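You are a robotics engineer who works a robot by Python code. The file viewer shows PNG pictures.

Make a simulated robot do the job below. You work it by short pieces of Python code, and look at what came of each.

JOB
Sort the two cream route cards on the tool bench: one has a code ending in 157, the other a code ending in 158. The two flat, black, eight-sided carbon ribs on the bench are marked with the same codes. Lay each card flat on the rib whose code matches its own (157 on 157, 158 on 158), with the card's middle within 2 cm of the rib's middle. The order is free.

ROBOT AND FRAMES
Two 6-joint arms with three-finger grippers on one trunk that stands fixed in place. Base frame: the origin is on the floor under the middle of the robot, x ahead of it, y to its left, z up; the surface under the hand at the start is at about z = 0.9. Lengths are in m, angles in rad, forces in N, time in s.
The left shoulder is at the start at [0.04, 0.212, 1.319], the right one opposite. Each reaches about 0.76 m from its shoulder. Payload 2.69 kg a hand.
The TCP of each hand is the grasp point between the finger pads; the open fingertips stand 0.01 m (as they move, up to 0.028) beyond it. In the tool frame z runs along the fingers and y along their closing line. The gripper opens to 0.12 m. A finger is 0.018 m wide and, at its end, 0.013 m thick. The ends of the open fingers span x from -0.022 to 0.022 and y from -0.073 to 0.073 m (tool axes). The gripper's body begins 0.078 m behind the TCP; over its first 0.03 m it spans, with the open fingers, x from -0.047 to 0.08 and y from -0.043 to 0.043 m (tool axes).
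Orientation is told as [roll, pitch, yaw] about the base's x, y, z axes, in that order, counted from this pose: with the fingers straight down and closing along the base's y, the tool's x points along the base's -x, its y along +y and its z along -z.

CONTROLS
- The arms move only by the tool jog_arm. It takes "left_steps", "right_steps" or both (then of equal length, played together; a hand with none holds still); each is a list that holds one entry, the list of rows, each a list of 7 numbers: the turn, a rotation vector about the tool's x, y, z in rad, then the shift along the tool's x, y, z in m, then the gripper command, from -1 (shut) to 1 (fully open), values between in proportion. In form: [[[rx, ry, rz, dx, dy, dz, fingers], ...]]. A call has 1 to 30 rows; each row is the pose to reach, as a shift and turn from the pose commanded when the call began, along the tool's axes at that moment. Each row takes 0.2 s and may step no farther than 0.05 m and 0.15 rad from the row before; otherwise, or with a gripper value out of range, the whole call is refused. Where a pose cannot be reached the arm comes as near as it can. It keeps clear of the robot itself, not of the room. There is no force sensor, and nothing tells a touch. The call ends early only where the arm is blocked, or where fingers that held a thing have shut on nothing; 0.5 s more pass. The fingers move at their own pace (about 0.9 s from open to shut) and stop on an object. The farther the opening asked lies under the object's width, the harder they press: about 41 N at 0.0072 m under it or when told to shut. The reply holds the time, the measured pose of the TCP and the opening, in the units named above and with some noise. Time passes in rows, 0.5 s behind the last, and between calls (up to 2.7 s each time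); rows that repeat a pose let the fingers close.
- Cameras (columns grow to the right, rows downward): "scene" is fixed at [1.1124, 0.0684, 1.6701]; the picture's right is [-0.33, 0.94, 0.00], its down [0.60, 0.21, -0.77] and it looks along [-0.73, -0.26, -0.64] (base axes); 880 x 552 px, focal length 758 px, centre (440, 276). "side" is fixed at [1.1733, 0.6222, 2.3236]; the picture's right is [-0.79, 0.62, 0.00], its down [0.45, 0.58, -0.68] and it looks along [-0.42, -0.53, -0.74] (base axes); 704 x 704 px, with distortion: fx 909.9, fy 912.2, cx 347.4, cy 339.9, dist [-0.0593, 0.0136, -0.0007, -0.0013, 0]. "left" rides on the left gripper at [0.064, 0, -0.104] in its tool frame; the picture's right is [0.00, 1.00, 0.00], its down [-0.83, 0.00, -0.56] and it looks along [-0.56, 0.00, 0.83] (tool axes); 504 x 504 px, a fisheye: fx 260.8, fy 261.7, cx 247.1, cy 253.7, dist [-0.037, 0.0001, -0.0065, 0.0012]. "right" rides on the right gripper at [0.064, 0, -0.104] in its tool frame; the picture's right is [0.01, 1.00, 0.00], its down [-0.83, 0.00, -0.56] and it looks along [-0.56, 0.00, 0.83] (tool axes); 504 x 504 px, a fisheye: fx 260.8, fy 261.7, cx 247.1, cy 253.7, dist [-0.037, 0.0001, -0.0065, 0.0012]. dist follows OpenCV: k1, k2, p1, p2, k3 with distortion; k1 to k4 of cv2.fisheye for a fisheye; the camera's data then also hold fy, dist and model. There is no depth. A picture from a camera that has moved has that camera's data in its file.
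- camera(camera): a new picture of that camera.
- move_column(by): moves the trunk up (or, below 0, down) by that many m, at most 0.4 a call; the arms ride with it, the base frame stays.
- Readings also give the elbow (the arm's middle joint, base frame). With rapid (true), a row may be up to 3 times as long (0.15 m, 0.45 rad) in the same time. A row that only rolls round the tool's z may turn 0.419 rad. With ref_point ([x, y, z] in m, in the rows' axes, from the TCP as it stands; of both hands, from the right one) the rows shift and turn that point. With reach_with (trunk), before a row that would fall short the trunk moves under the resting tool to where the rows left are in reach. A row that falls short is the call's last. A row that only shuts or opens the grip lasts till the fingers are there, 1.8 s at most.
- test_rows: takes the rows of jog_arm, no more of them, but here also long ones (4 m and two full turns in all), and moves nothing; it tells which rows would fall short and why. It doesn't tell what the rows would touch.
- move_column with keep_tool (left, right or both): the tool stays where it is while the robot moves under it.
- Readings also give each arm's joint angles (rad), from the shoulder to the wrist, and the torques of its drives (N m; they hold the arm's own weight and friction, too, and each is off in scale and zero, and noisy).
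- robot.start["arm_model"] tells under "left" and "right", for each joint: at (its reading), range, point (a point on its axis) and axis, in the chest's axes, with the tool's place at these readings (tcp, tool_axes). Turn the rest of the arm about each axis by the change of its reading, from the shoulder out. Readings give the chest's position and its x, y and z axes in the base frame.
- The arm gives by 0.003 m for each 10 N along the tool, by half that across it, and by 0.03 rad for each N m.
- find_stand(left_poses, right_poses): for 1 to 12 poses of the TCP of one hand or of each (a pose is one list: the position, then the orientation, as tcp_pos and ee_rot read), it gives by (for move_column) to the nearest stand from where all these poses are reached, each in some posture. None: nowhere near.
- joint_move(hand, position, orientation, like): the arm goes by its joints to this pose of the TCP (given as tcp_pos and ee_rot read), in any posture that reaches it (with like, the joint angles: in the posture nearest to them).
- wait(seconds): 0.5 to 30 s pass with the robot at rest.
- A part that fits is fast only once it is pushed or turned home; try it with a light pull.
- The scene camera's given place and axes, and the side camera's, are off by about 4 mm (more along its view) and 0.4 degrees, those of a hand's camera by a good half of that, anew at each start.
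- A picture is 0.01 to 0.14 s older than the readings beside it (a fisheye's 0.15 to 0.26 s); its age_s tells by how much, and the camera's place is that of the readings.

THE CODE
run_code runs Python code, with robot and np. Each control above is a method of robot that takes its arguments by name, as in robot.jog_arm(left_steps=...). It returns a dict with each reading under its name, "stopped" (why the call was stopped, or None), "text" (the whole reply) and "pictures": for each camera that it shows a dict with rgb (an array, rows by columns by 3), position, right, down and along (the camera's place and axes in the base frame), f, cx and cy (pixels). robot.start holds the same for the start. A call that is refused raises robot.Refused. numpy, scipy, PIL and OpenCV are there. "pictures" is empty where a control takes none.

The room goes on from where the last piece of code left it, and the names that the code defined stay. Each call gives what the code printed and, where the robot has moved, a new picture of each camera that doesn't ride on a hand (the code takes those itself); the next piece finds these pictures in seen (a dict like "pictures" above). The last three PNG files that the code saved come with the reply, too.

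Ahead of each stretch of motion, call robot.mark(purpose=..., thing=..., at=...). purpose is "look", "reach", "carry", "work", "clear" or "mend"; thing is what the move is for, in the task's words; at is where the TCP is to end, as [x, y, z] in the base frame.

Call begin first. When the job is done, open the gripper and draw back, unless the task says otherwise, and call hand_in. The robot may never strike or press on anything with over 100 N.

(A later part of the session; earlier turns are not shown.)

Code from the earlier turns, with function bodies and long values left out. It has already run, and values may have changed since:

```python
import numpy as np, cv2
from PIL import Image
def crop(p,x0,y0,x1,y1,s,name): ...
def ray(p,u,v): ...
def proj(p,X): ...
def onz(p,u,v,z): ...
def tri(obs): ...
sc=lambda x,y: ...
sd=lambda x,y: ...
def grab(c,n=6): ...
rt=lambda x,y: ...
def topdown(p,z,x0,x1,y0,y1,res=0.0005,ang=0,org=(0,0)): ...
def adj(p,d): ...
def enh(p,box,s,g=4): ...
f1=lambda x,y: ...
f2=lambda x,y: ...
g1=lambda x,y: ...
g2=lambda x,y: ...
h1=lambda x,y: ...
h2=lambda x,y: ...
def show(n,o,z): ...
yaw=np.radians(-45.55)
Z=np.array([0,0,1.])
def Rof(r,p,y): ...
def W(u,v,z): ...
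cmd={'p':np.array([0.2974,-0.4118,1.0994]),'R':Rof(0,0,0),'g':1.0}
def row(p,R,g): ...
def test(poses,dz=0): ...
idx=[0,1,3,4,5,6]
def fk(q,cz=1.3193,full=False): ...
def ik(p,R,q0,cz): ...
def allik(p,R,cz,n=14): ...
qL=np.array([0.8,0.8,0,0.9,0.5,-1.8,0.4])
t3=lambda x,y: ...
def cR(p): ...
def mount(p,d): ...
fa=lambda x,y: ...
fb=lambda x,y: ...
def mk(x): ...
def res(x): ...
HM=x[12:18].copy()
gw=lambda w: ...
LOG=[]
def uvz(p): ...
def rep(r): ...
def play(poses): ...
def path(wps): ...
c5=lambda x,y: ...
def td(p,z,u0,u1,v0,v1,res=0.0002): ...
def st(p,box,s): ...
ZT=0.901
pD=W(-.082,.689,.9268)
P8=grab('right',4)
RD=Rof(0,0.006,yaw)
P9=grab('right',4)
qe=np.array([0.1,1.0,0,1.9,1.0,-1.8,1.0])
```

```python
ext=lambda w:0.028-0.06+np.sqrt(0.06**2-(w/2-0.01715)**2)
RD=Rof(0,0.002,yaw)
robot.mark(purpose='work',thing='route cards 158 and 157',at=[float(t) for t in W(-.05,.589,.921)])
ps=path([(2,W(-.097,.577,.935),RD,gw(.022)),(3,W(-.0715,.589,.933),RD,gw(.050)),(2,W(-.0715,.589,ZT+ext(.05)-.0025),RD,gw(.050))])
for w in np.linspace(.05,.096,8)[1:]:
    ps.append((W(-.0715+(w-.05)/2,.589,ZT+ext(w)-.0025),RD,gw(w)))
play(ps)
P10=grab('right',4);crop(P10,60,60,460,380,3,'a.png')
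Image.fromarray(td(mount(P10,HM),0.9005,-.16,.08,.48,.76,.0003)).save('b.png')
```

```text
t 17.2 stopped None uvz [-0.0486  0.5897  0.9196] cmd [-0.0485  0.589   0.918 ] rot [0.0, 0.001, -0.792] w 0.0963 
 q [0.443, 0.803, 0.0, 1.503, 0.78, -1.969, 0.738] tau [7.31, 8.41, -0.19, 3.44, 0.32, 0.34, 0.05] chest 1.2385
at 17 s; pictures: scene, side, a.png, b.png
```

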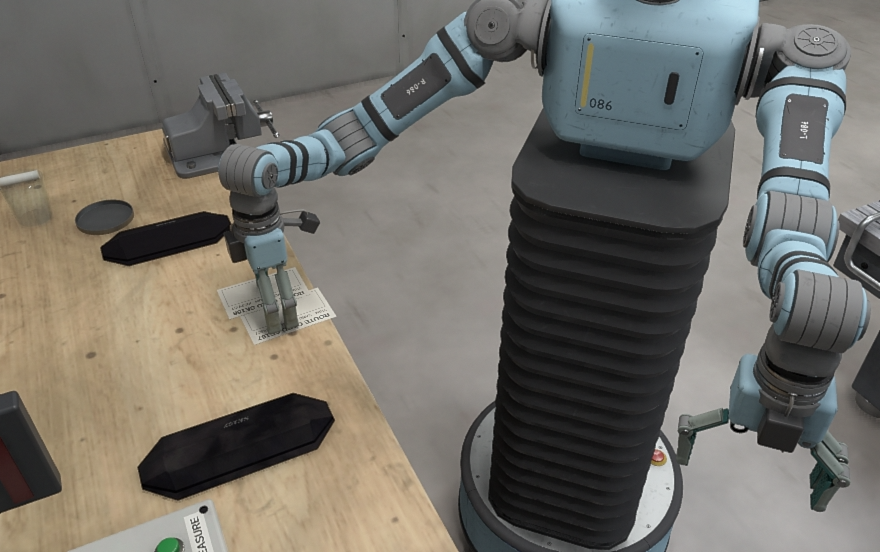

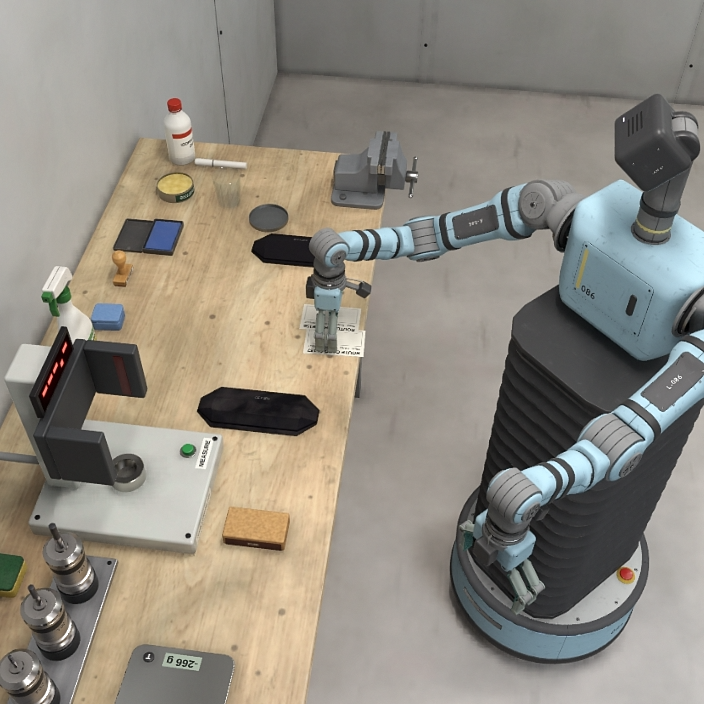

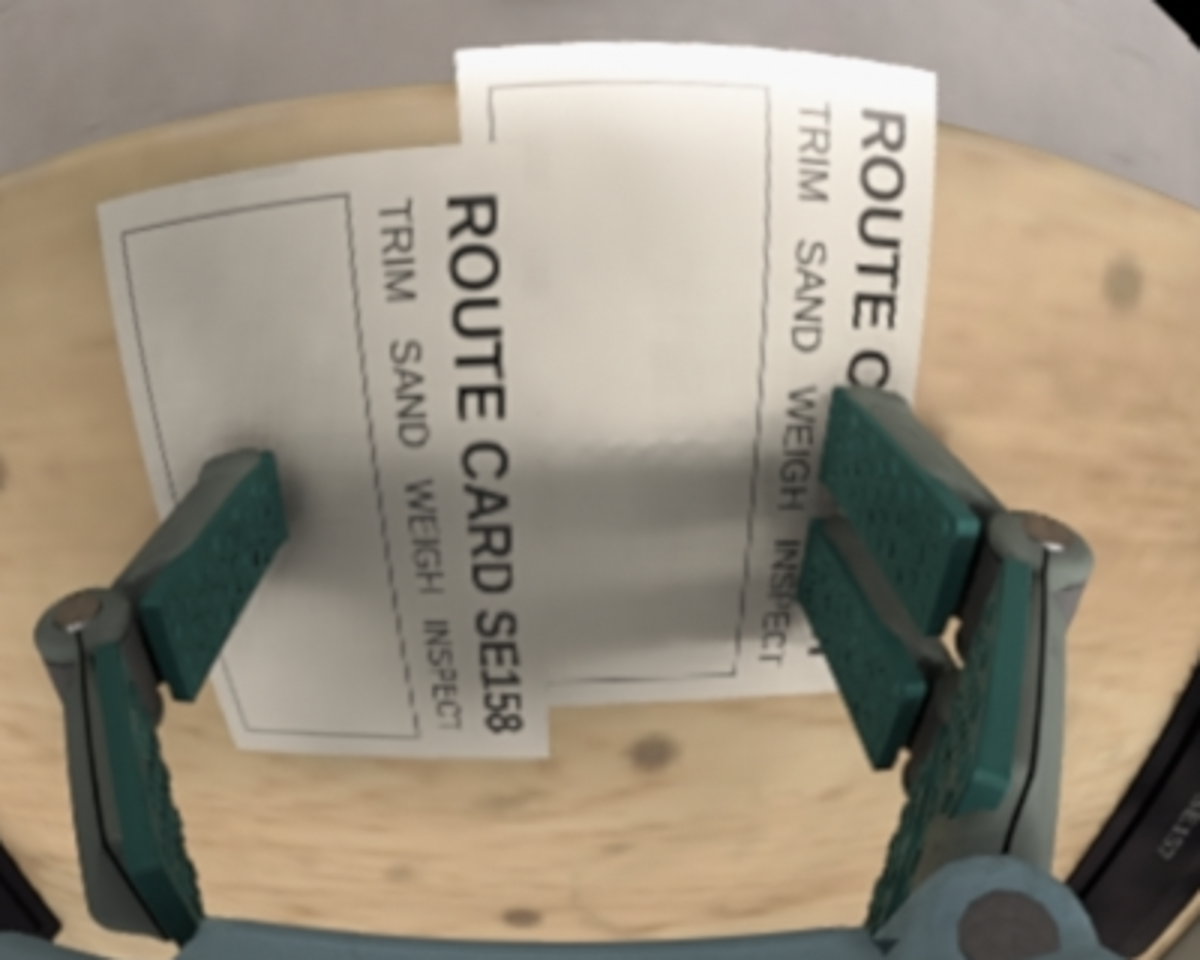

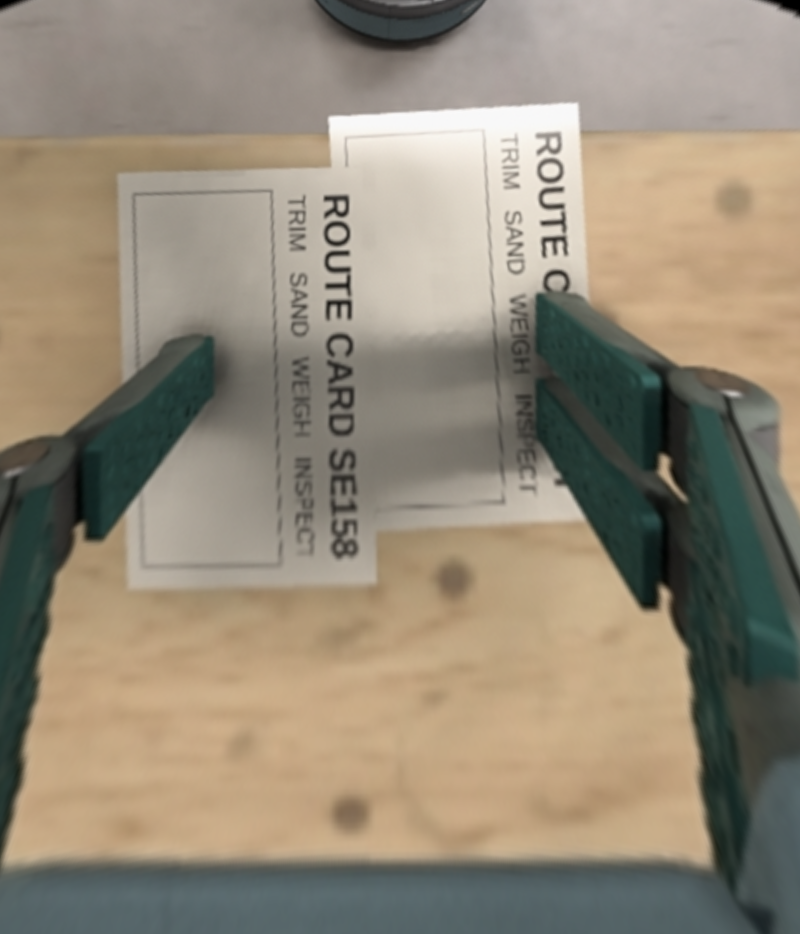

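```python
free=[([-0.201,1.824,0,2.056,1.702,-1.276,0.49],[6.3,11.44,0,-0.32,-0.05,0.05,0.06]),([-0.202,1.826,0,2.056,1.702,-1.272,0.49],[5.92,10.86,0,-0.39,-0.1,0.12,0.05]),([0.833,0.808,0,1.031,0.557,-1.976,0.38],[10.94,9.16,0,4.73,0.02,0.14,0.04])]+[(LOG[i]['right_joint angles'],LOG[i]['right_joint torques']) for i in [0,2,4]]
def greg(q):
    p,R,pts,ax=fk(q,1.2385,True);A=np.zeros((7,2))
    for i in idx:
        if i<3: A[i,0]=ax[i]@np.cross(pts[3]-pts[i],9.81*Z)
        A[i,1]=ax[i]@np.cross(pts[5]-pts[i],9.81*Z)
    return A
A=np.vstack([greg(q)[idx] for q,t in free]);b=np.concatenate([np.array(t)[idx] for q,t in free]);mm=np.linalg.lstsq(A,b,rcond=None)[0];print(mm,(b-A@mm).reshape(-1,6))
def wrench(r):
    q=r['right_joint angles'];t=(np.array(r['right_joint torques'])-greg(q)@mm)[idx]
    p,R,pts,ax=fk(q,1.2385,True);tip=p+R[:,2]*.025
    J=np.array([np.r_[uvz(np.cross(ax[i],tip-pts[i])),uvz(ax[i])] for i in idx])
    sg=np.array([.4,.4,.25,.08,.08,.04]);pr=np.array([10,10,30,.1,.3,.1])
    return np.linalg.lstsq(np.vstack([J/sg[:,None],np.diag(1/pr)]),np.r_[-t/sg,np.zeros(6)],rcond=None)[0]
for r in LOG: print(r['t'],wrench(r))
```

```text
[2.6217 2.0864] [[-0.0421  0.2843  0.4524 -0.0494  0.05    0.06  ]
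 [-0.4284 -0.2876  0.3891 -0.0994  0.12    0.05  ]
 [-1.0021  1.1189  0.6987  0.0206  0.14    0.04  ]
 [-1.1366  0.938   0.673   0.0506  0.04    0.08  ]
 [-0.7684  0.9199  0.7917  0.0306 -0.03    0.07  ]
 [-0.0596  0.5354  0.2177 -0.1594  0.02    0.01  ]]
5.0 [ 0.7757  0.0752 -0.3827  0.041  -0.2163  0.0621]
6.1 [ 0.2563  1.3408 10.4958  0.0379 -0.2028  0.0705]
7.5 [ 0.5215  0.3344 -1.2244  0.0415 -0.1176  0.0528]
9.2 [ 0.2254  0.4313  7.6118  0.0301 -0.0427  0.0724]
10.1 [ 0.5451 -0.286  -0.6055  0.0093  0.0163  0.0072]
11.6 [-0.2734 -1.5431  5.1033  0.0148  0.1493 -0.0033]
13.9 [-0.8049  2.2123  6.6493  0.0285  0.3023 -0.0198]
17.2 [-0.9958  0.2727  4.9811  0.0629 -0.1982  0.0342]
at 17 s; pictures: none, as the robot has not moved
```

```python
RS=Rof(-0.003,0.002,yaw)
robot.mark(purpose='mend',thing='route cards 158 and 157',at=[float(t) for t in W(-.061,.583,.917)])
w0=.070;u0=-.0795;v0=.583
ps=path([(1,W(-.0485,.589,.927),RS,gw(.096)),(1,W(-.055,.588,.932),RS,gw(.096)),(3,W(u0,v0,.931),RS,gw(w0)),(2,W(u0,v0,ZT+ext(w0)-.0045),RS,gw(w0))])
ps.append(ps[-1])
for w in np.linspace(w0,.106,10)[1:]:
    ps.append((W(u0+(w-w0)/2,v0,ZT+ext(w)-.0055),RS,gw(w)))
r=play(ps);print(wrench(r))
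P11=grab('right',4);crop(P11,60,60,460,380,3,'a.png')
Image.fromarray(td(mount(P11,HM),0.9005,-.16,.08,.48,.76,.0003)).save('b.png')
```

```text
t 20.9 stopped None uvz [-0.0633  0.582   0.9155] cmd [-0.0615  0.583   0.9116] rot [-0.011, -0.003, -0.794] w 0.1066 
 q [0.374, 0.855, 0.0, 1.545, 0.84, -1.936, 0.771] tau [6.32, 6.74, -0.05, 2.57, 0.56, 0.66, 0.05] chest 1.2388
[-3.3372 -0.0099  9.7893  0.0321 -0.0394  0.0385]
at 21 s; pictures: scene, side, a.png, b.png
```

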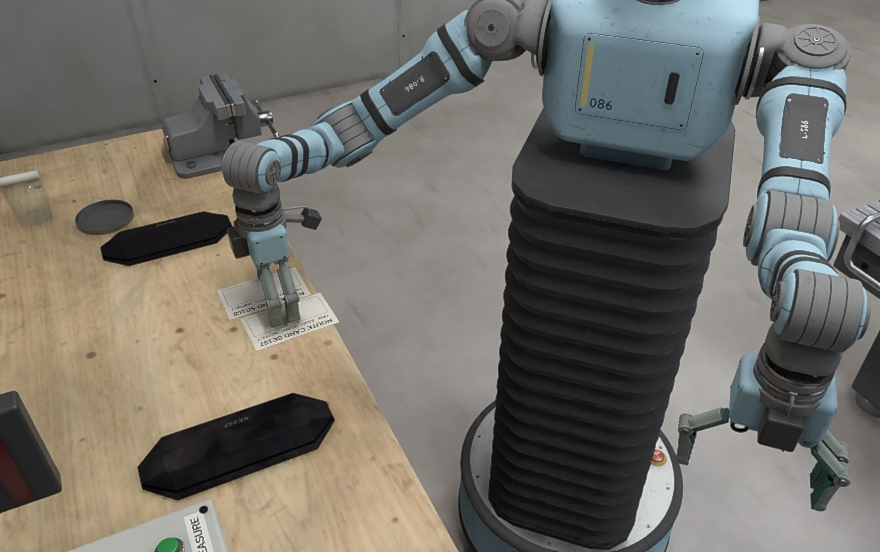

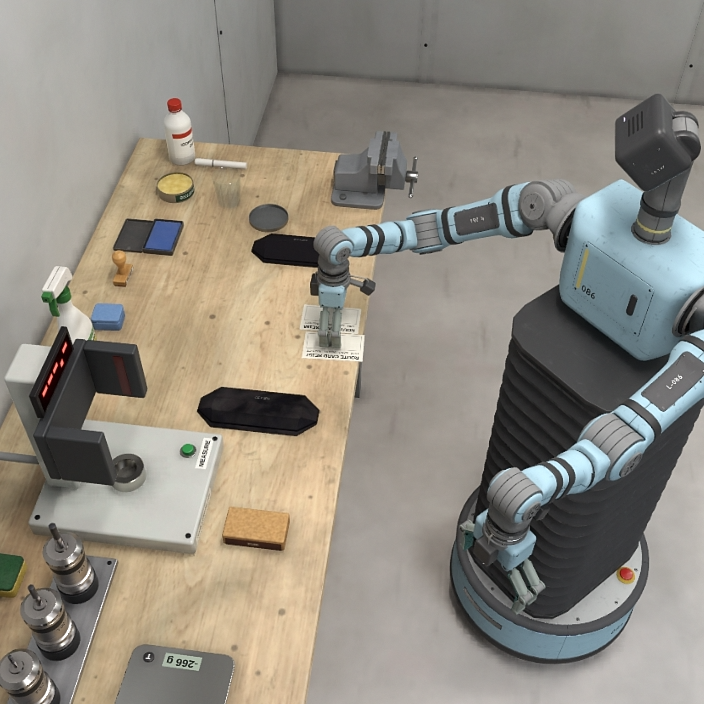

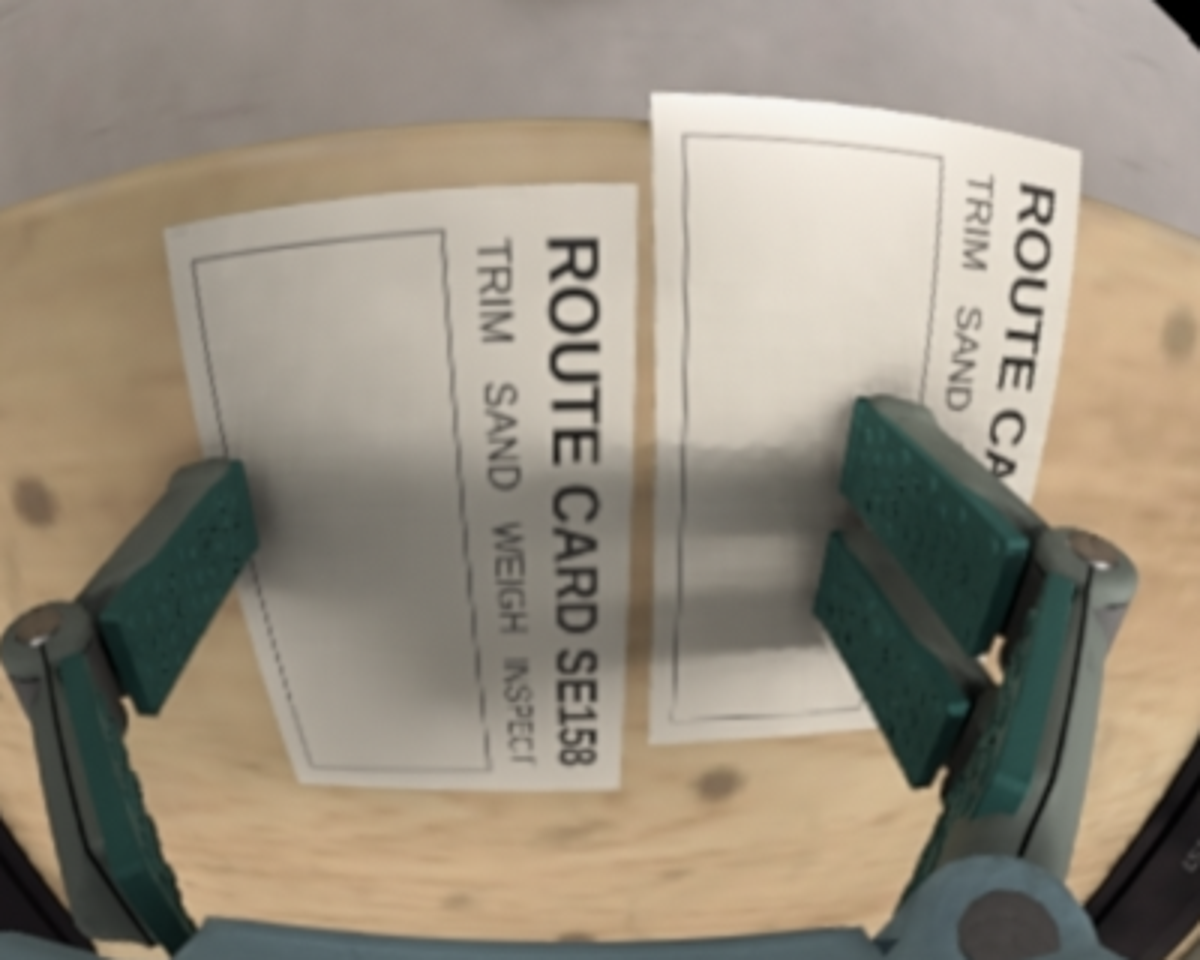

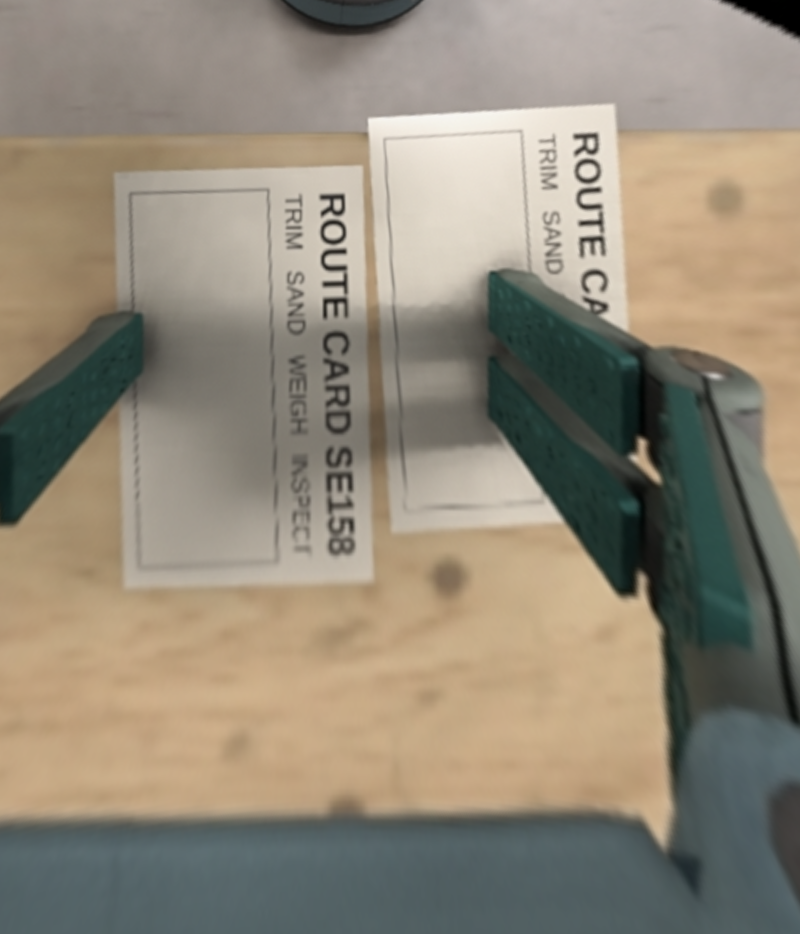

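```python
RD=Rof(0,0.006,yaw)
robot.mark(purpose='work',thing='route card 158',at=[float(t) for t in W(-.091,.556,.928)])
ps=path([(1,W(-.063,.583,.923),RS,gw(.106)),(1,W(-.066,.586,.931),RS,gw(.106)),(4,W(-.087,.613,.934),RD,gw(.022)),(2,W(-.087,.613,.9266),RD,gw(.022)),(5,W(-.091,.556,.9264),RD,gw(.022))])
r=play(ps);print(wrench(r))
P12=grab('right',4);crop(P12,60,0,460,380,3,'a.png')
Image.fromarray(td(mount(P12,HM),0.9005,-.16,.08,.44,.72,.0003)).save('b.png')
```

```text
t 24.0 stopped None uvz [-0.0913  0.5567  0.9292] cmd [-0.091   0.556   0.9264] rot [-0.001, 0.003, -0.795] w 0.0218 
 q [0.157, 1.08, 0.0, 1.73, 1.11, -1.805, 0.941] tau [5.79, 10.06, -0.18, 2.28, 0.3, 0.18, 0.01] chest 1.2374
[-1.5684  0.7357  4.3449  0.0213  0.0597  0.0055]
at 24 s; pictures: scene, side, a.png, b.png
```

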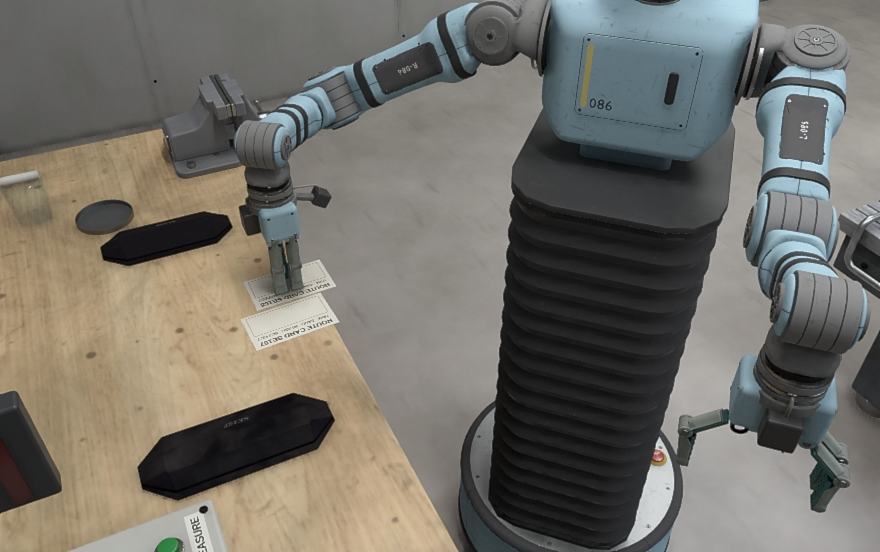

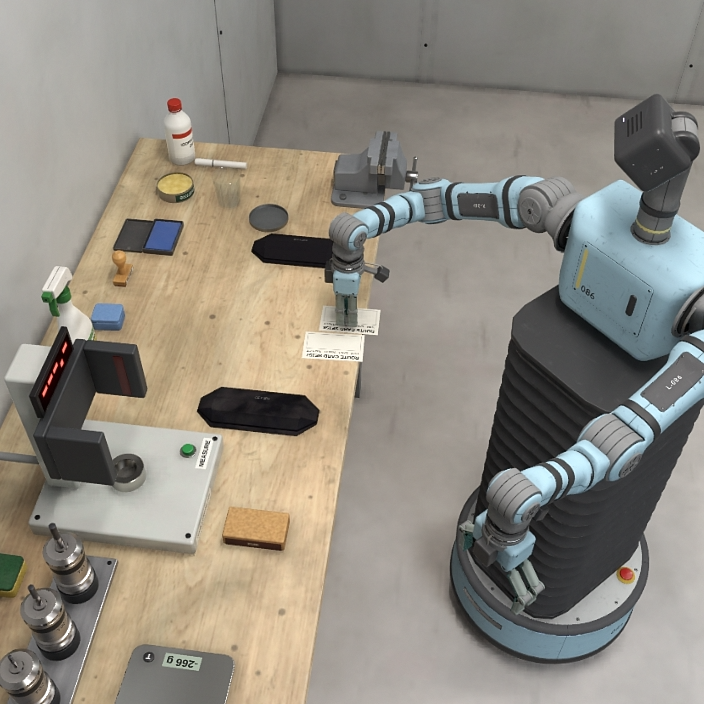

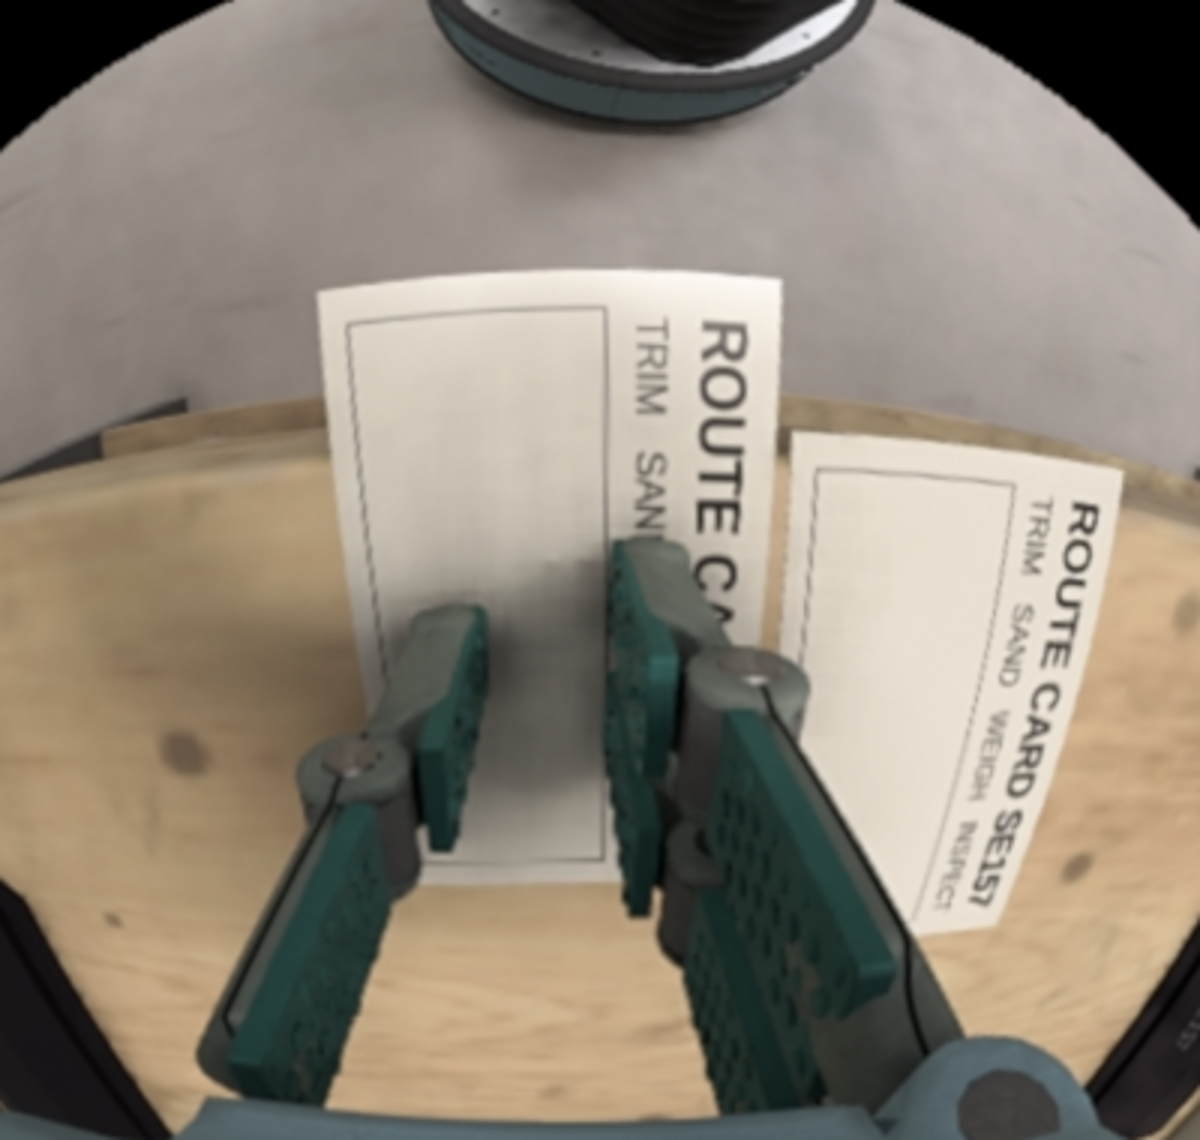

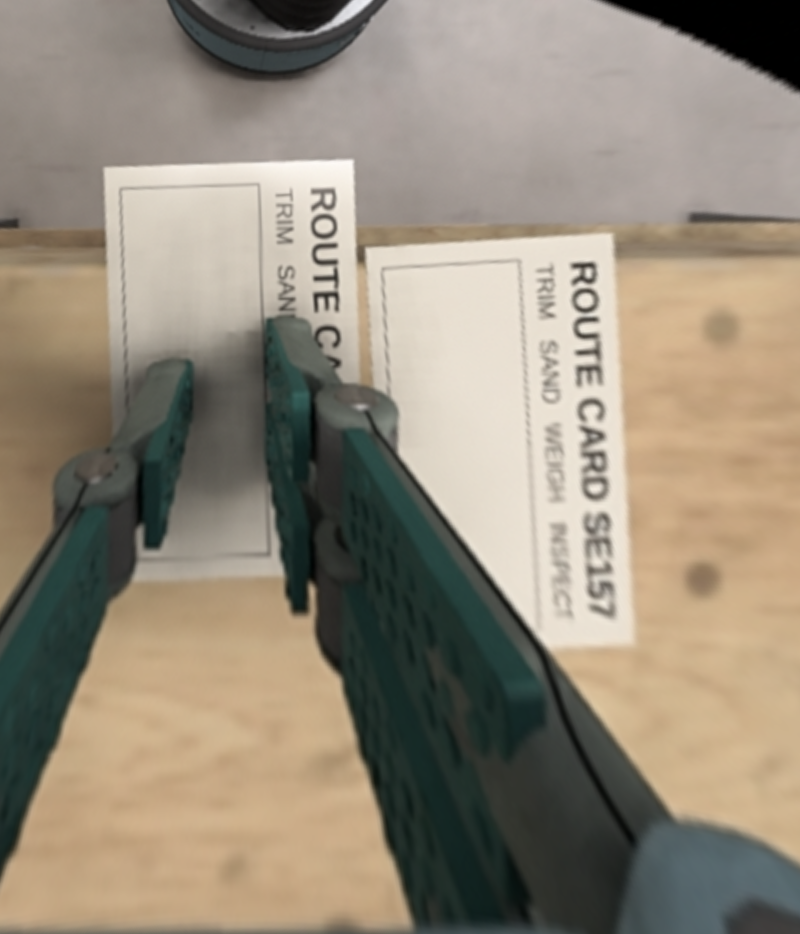

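```python
robot.mark(purpose='work',thing='route card 158',at=[float(t) for t in W(-.091,.540,.928)])
r=play(path([(3,W(-.091,.540,.926),RD,gw(.022))]));print(wrench(r))
P12=grab('right',4)
Image.fromarray(td(mount(P12,HM),0.9005,-.16,.08,.44,.72,.0003)).save('b.png')
```

```text
t 24.9 stopped None uvz [-0.0895  0.5417  0.9289] cmd [-0.091  0.54   0.926] rot [0.001, 0.001, -0.795] w 0.0218 
 q [0.079, 1.134, 0.0, 1.815, 1.162, -1.751, 1.019] tau [4.03, 10.19, -0.19, 2.13, 0.6, -0.44, 0.02] chest 1.2374
[0.043  3.2739 4.4977 0.0339 0.0566 0.0124]
at 25 s; pictures: scene, side, b.png
```

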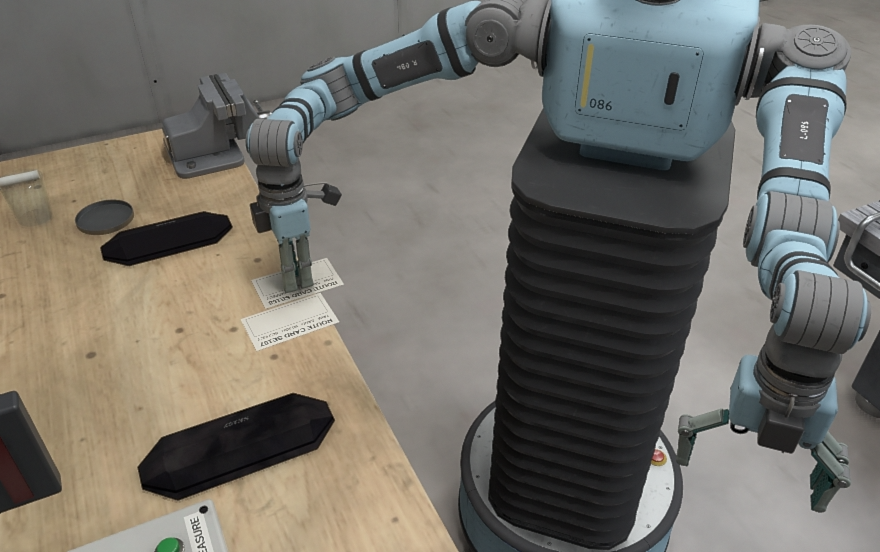

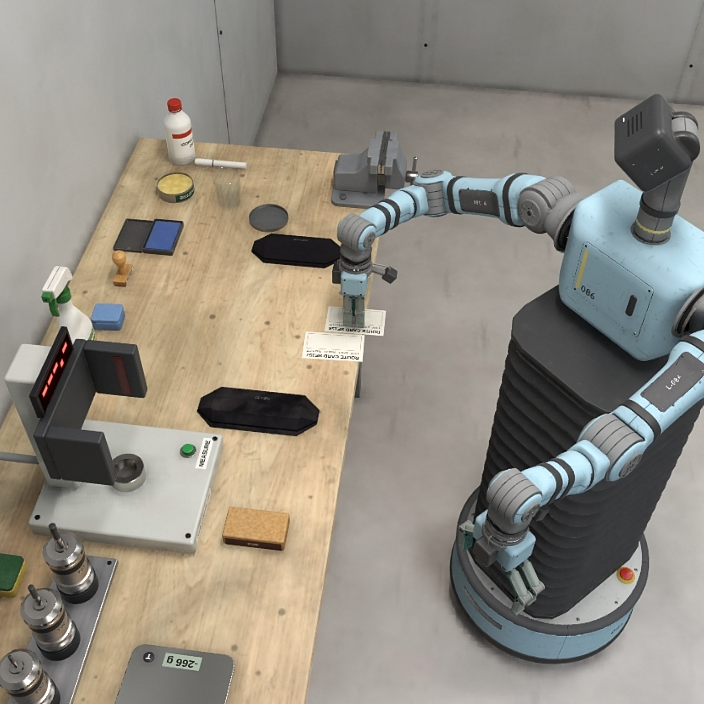

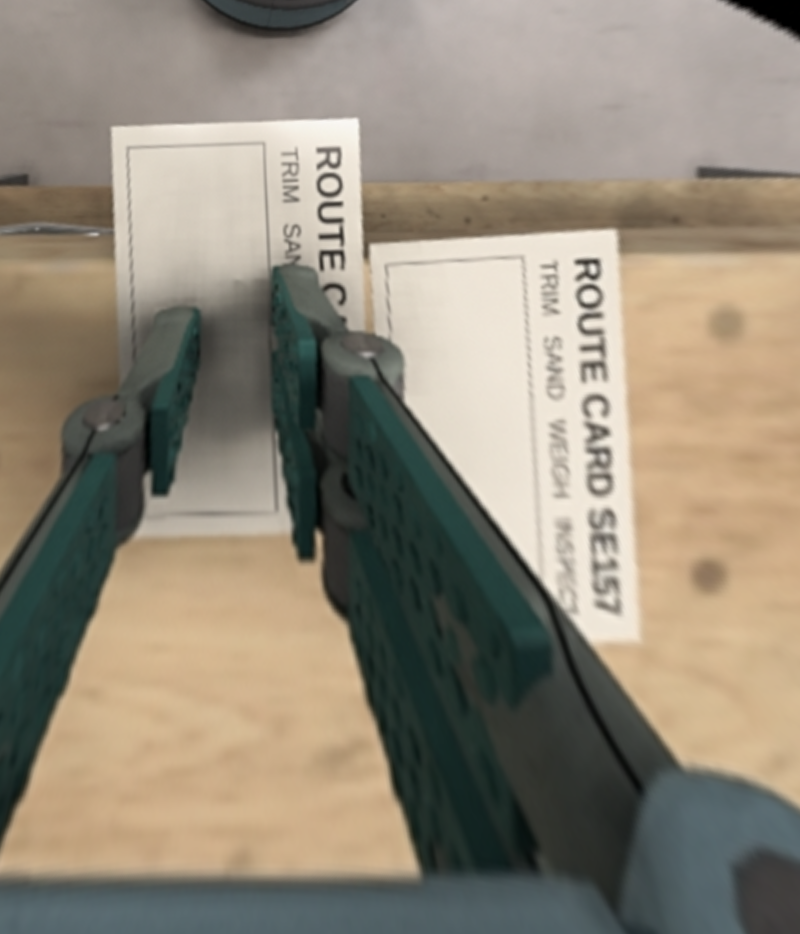

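```python
RG=Rof(0,0.002,yaw+.028)
robot.mark(purpose='reach',thing='route card 158',at=[float(t) for t in W(-.0895,.487,.919)])
ps=path([(2,W(-.090,.540,.936),RD,gw(.022)),(2,W(-.0895,.512,.936),RG,gw(.065)),(2,W(-.0895,.487,.927),RG,gw(.092))])
print(robot.test_rows(right_steps=[[row(*a) for a in ps]])['text'])
r=play(ps)
P13=grab('right',4);crop(P13,100,140,400,380,4,'a.png')
Image.fromarray(td(mount(P13,HM),0.9005,-.16,.0,.44,.62,.0002)).save('b.png')
```

```text
every row is in reach
t 26.3 stopped None uvz [-0.0901  0.4874  0.9263] cmd [-0.0895  0.487   0.927 ] rot [-0.004, -0.005, -0.765] w 0.0921 
 q [-0.192, 1.351, 0.0, 2.072, 1.283, -1.508, 1.253] tau [5.77, 11.81, -0.16, 1.65, -0.11, 0.14, 0.02] chest 1.2374
at 26 s; pictures: scene, side, a.png, b.png
```

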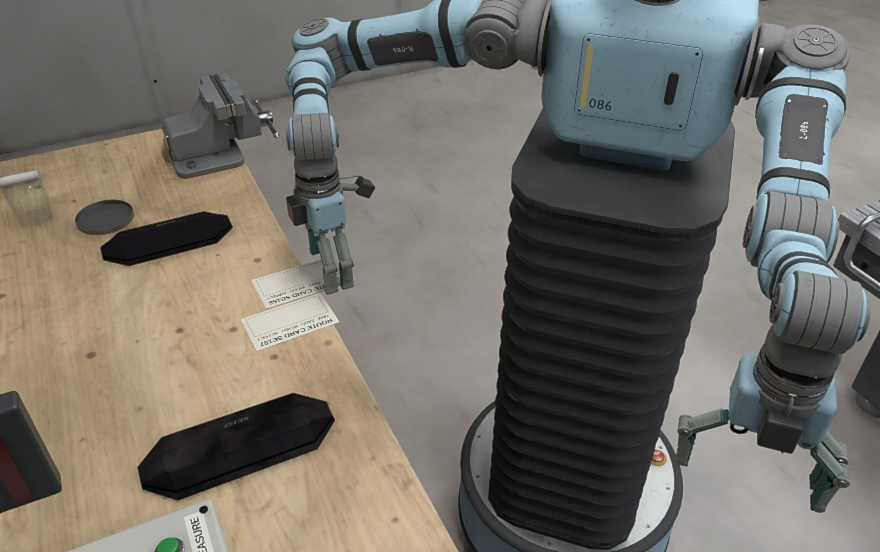

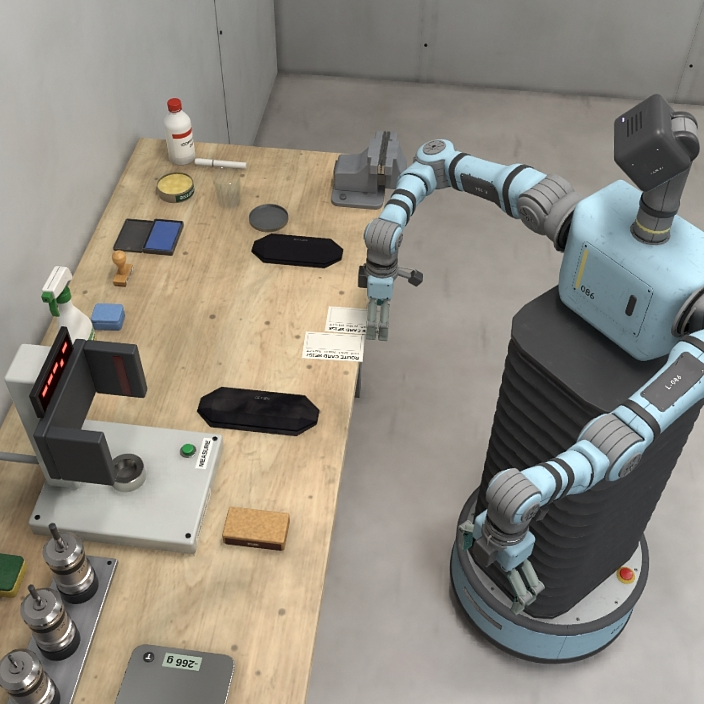

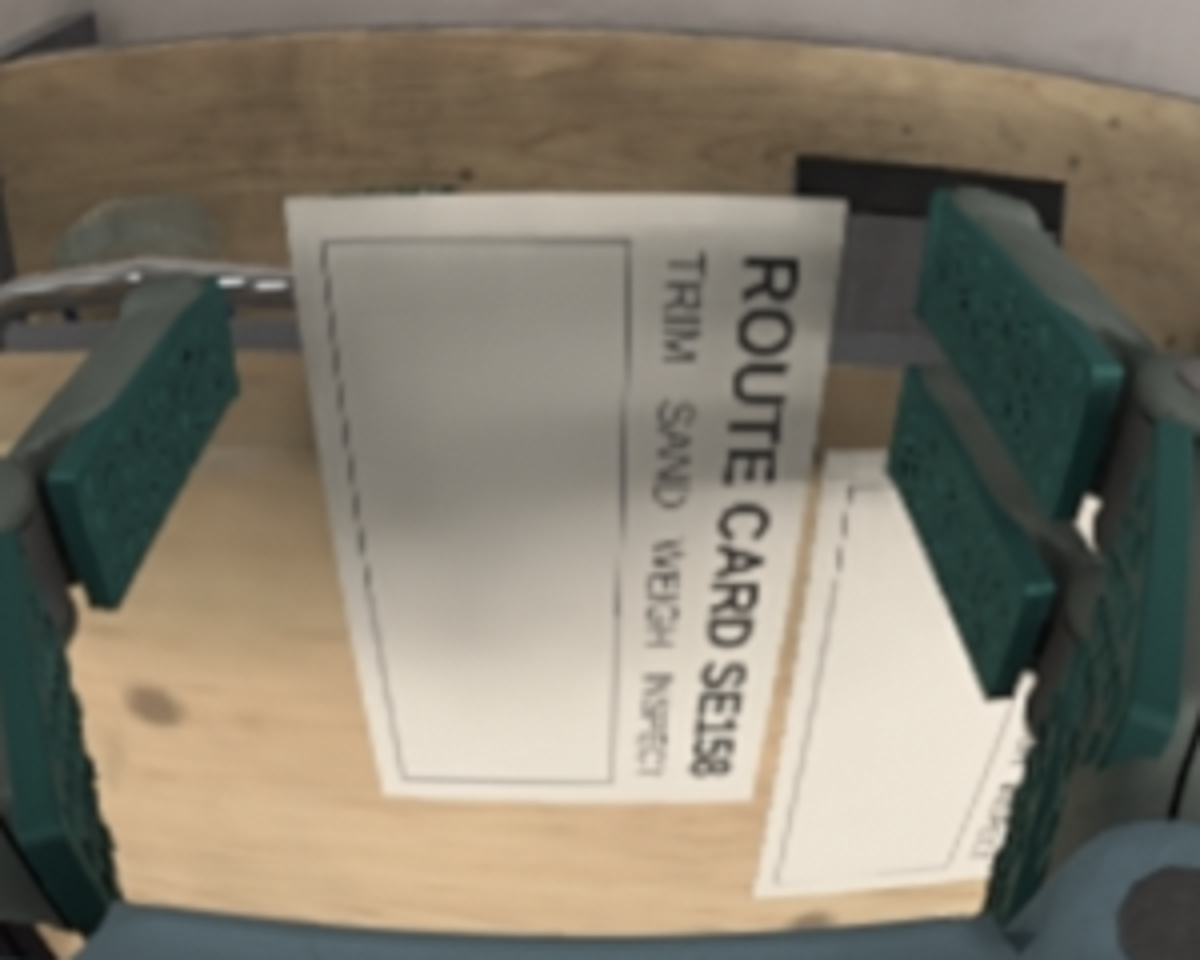

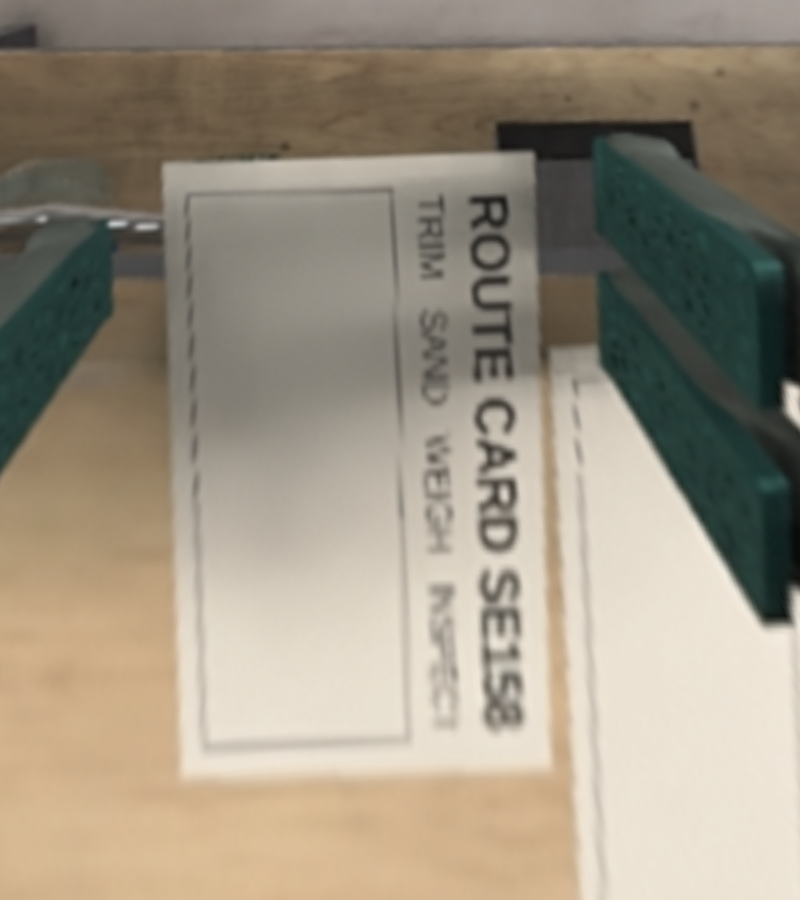

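```python
RG=Rof(0.002,0.005,yaw+.026)
pG=W(-.0897,.483,.9195)
robot.mark(purpose='reach',thing='route card 158',at=[float(t) for t in pG])
r=play([(W(-.0897,.4835,.925),RG,gw(.092)),(W(-.0897,.483,.9205),RG,gw(.092)),(pG,RG,gw(.086)),(pG,RG,gw(.078)),(pG,RG,gw(.071))]);print(wrench(r))
P14=grab('right',4);crop(P14,100,140,400,380,4,'a.png')
S=grab('scene',3);crop(S,230,230,390,360,7,'b.png')
```

```text
t 28.6 stopped None uvz [-0.0886  0.4825  0.918 ] cmd [-0.0897  0.483   0.9195] rot [-0.001, 0.001, -0.766] w 0.0762 
 q [-0.204, 1.323, 0.0, 2.077, 1.258, -1.51, 1.257] tau [5.53, 10.63, -0.21, 2.32, -0.05, -0.03, 0.05] chest 1.2374
[-1.3866  0.4567 -1.2061  0.0849  0.3246  0.0311]
at 29 s; pictures: scene, side, a.png, b.png
```

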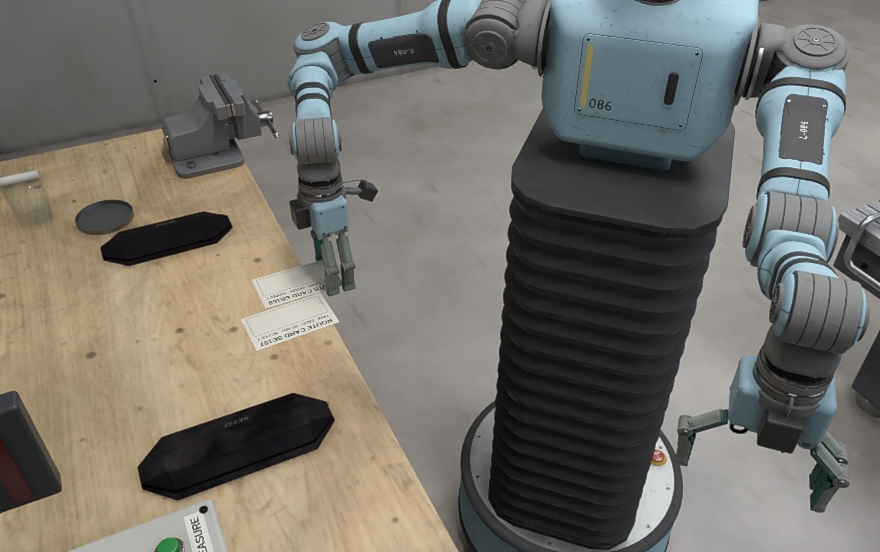

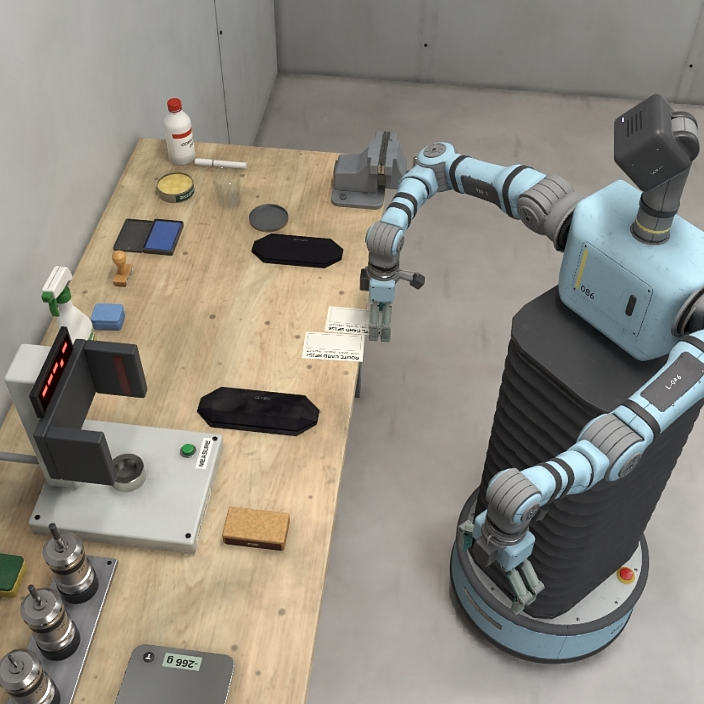

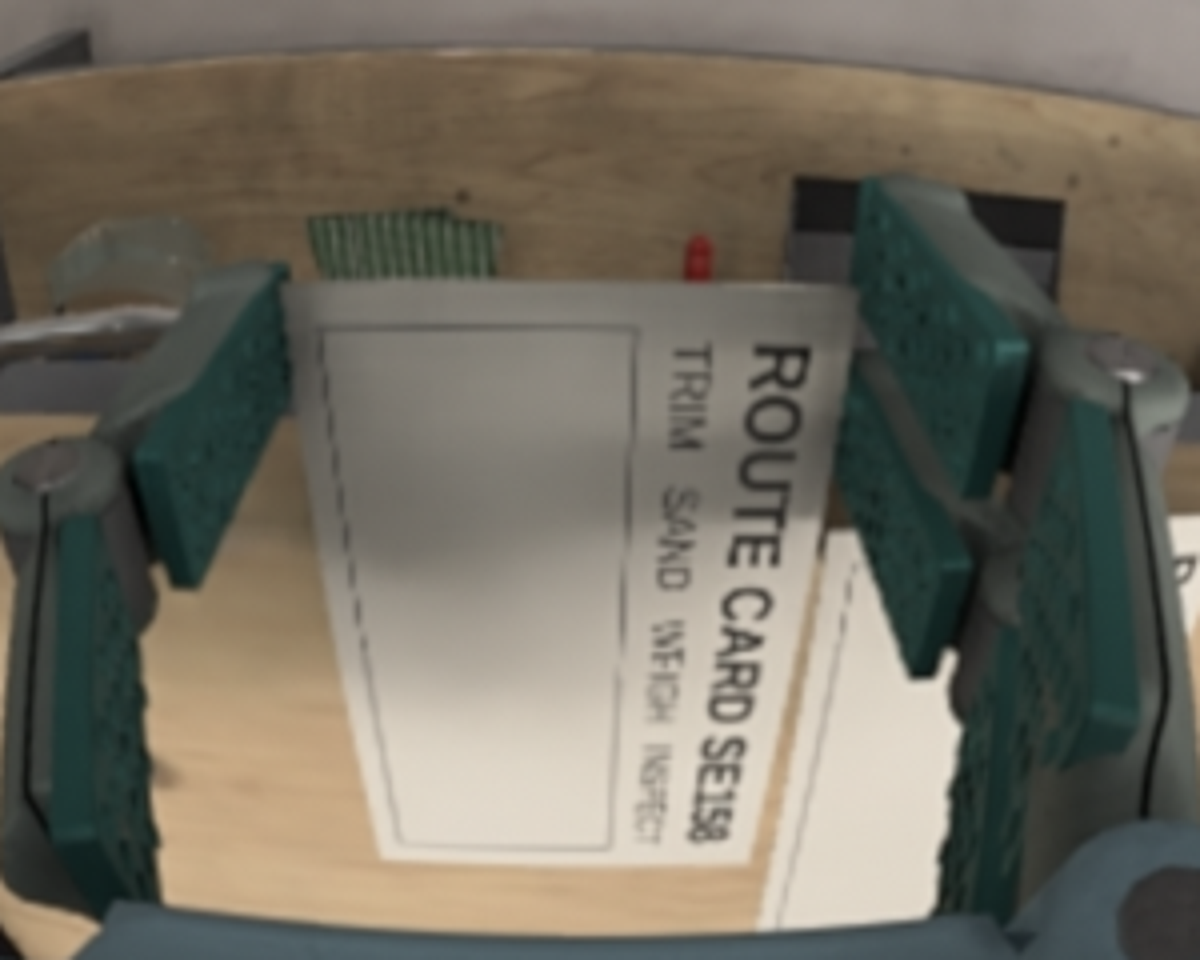

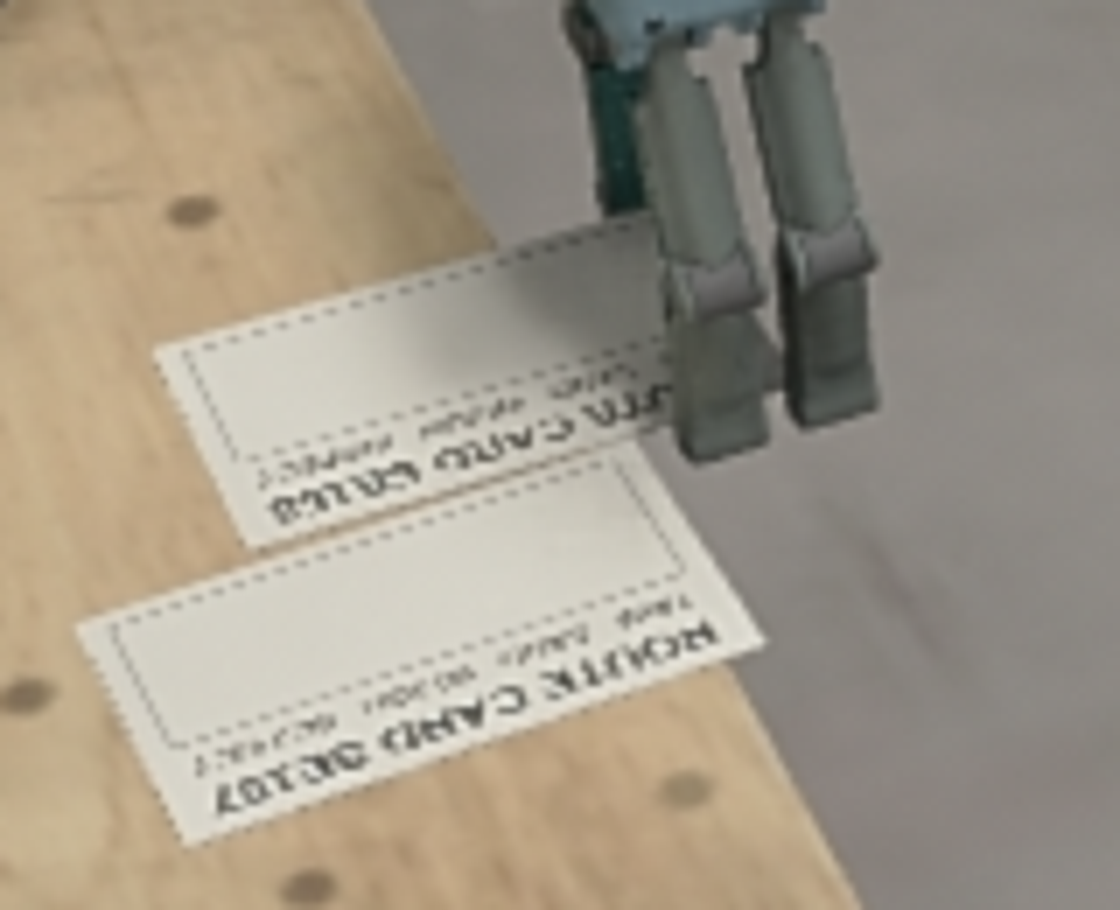

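```python
robot.mark(purpose='carry',thing='route card 158',at=[float(t) for t in W(-.298,.650,.935)])
g=cmd['g']
ps=path([(3,W(-.0885,.4845,.934),RG,g),(4,W(-.095,.555,.950),RG,g)])
print(robot.test_rows(right_steps=[[row(*a) for a in ps]])['text'])
r=play(ps)
P15=grab('right',4);crop(P15,100,140,400,380,4,'a.png');crop(P15,0,60,504,400,3,'b.png')
```

```text
every row is in reach
t 30.4 stopped None uvz [-0.0929  0.5539  0.9494] cmd [-0.095  0.555  0.95 ] rot [0.0, 0.004, -0.765] w 0.0762 
 q [0.161, 1.15, 0.0, 1.766, 1.19, -1.808, 0.949] tau [6.61, 12.52, -0.15, 2.5, -0.11, 0.12, 0.05] chest 1.2374
at 30 s; pictures: scene, side, a.png, b.png
```

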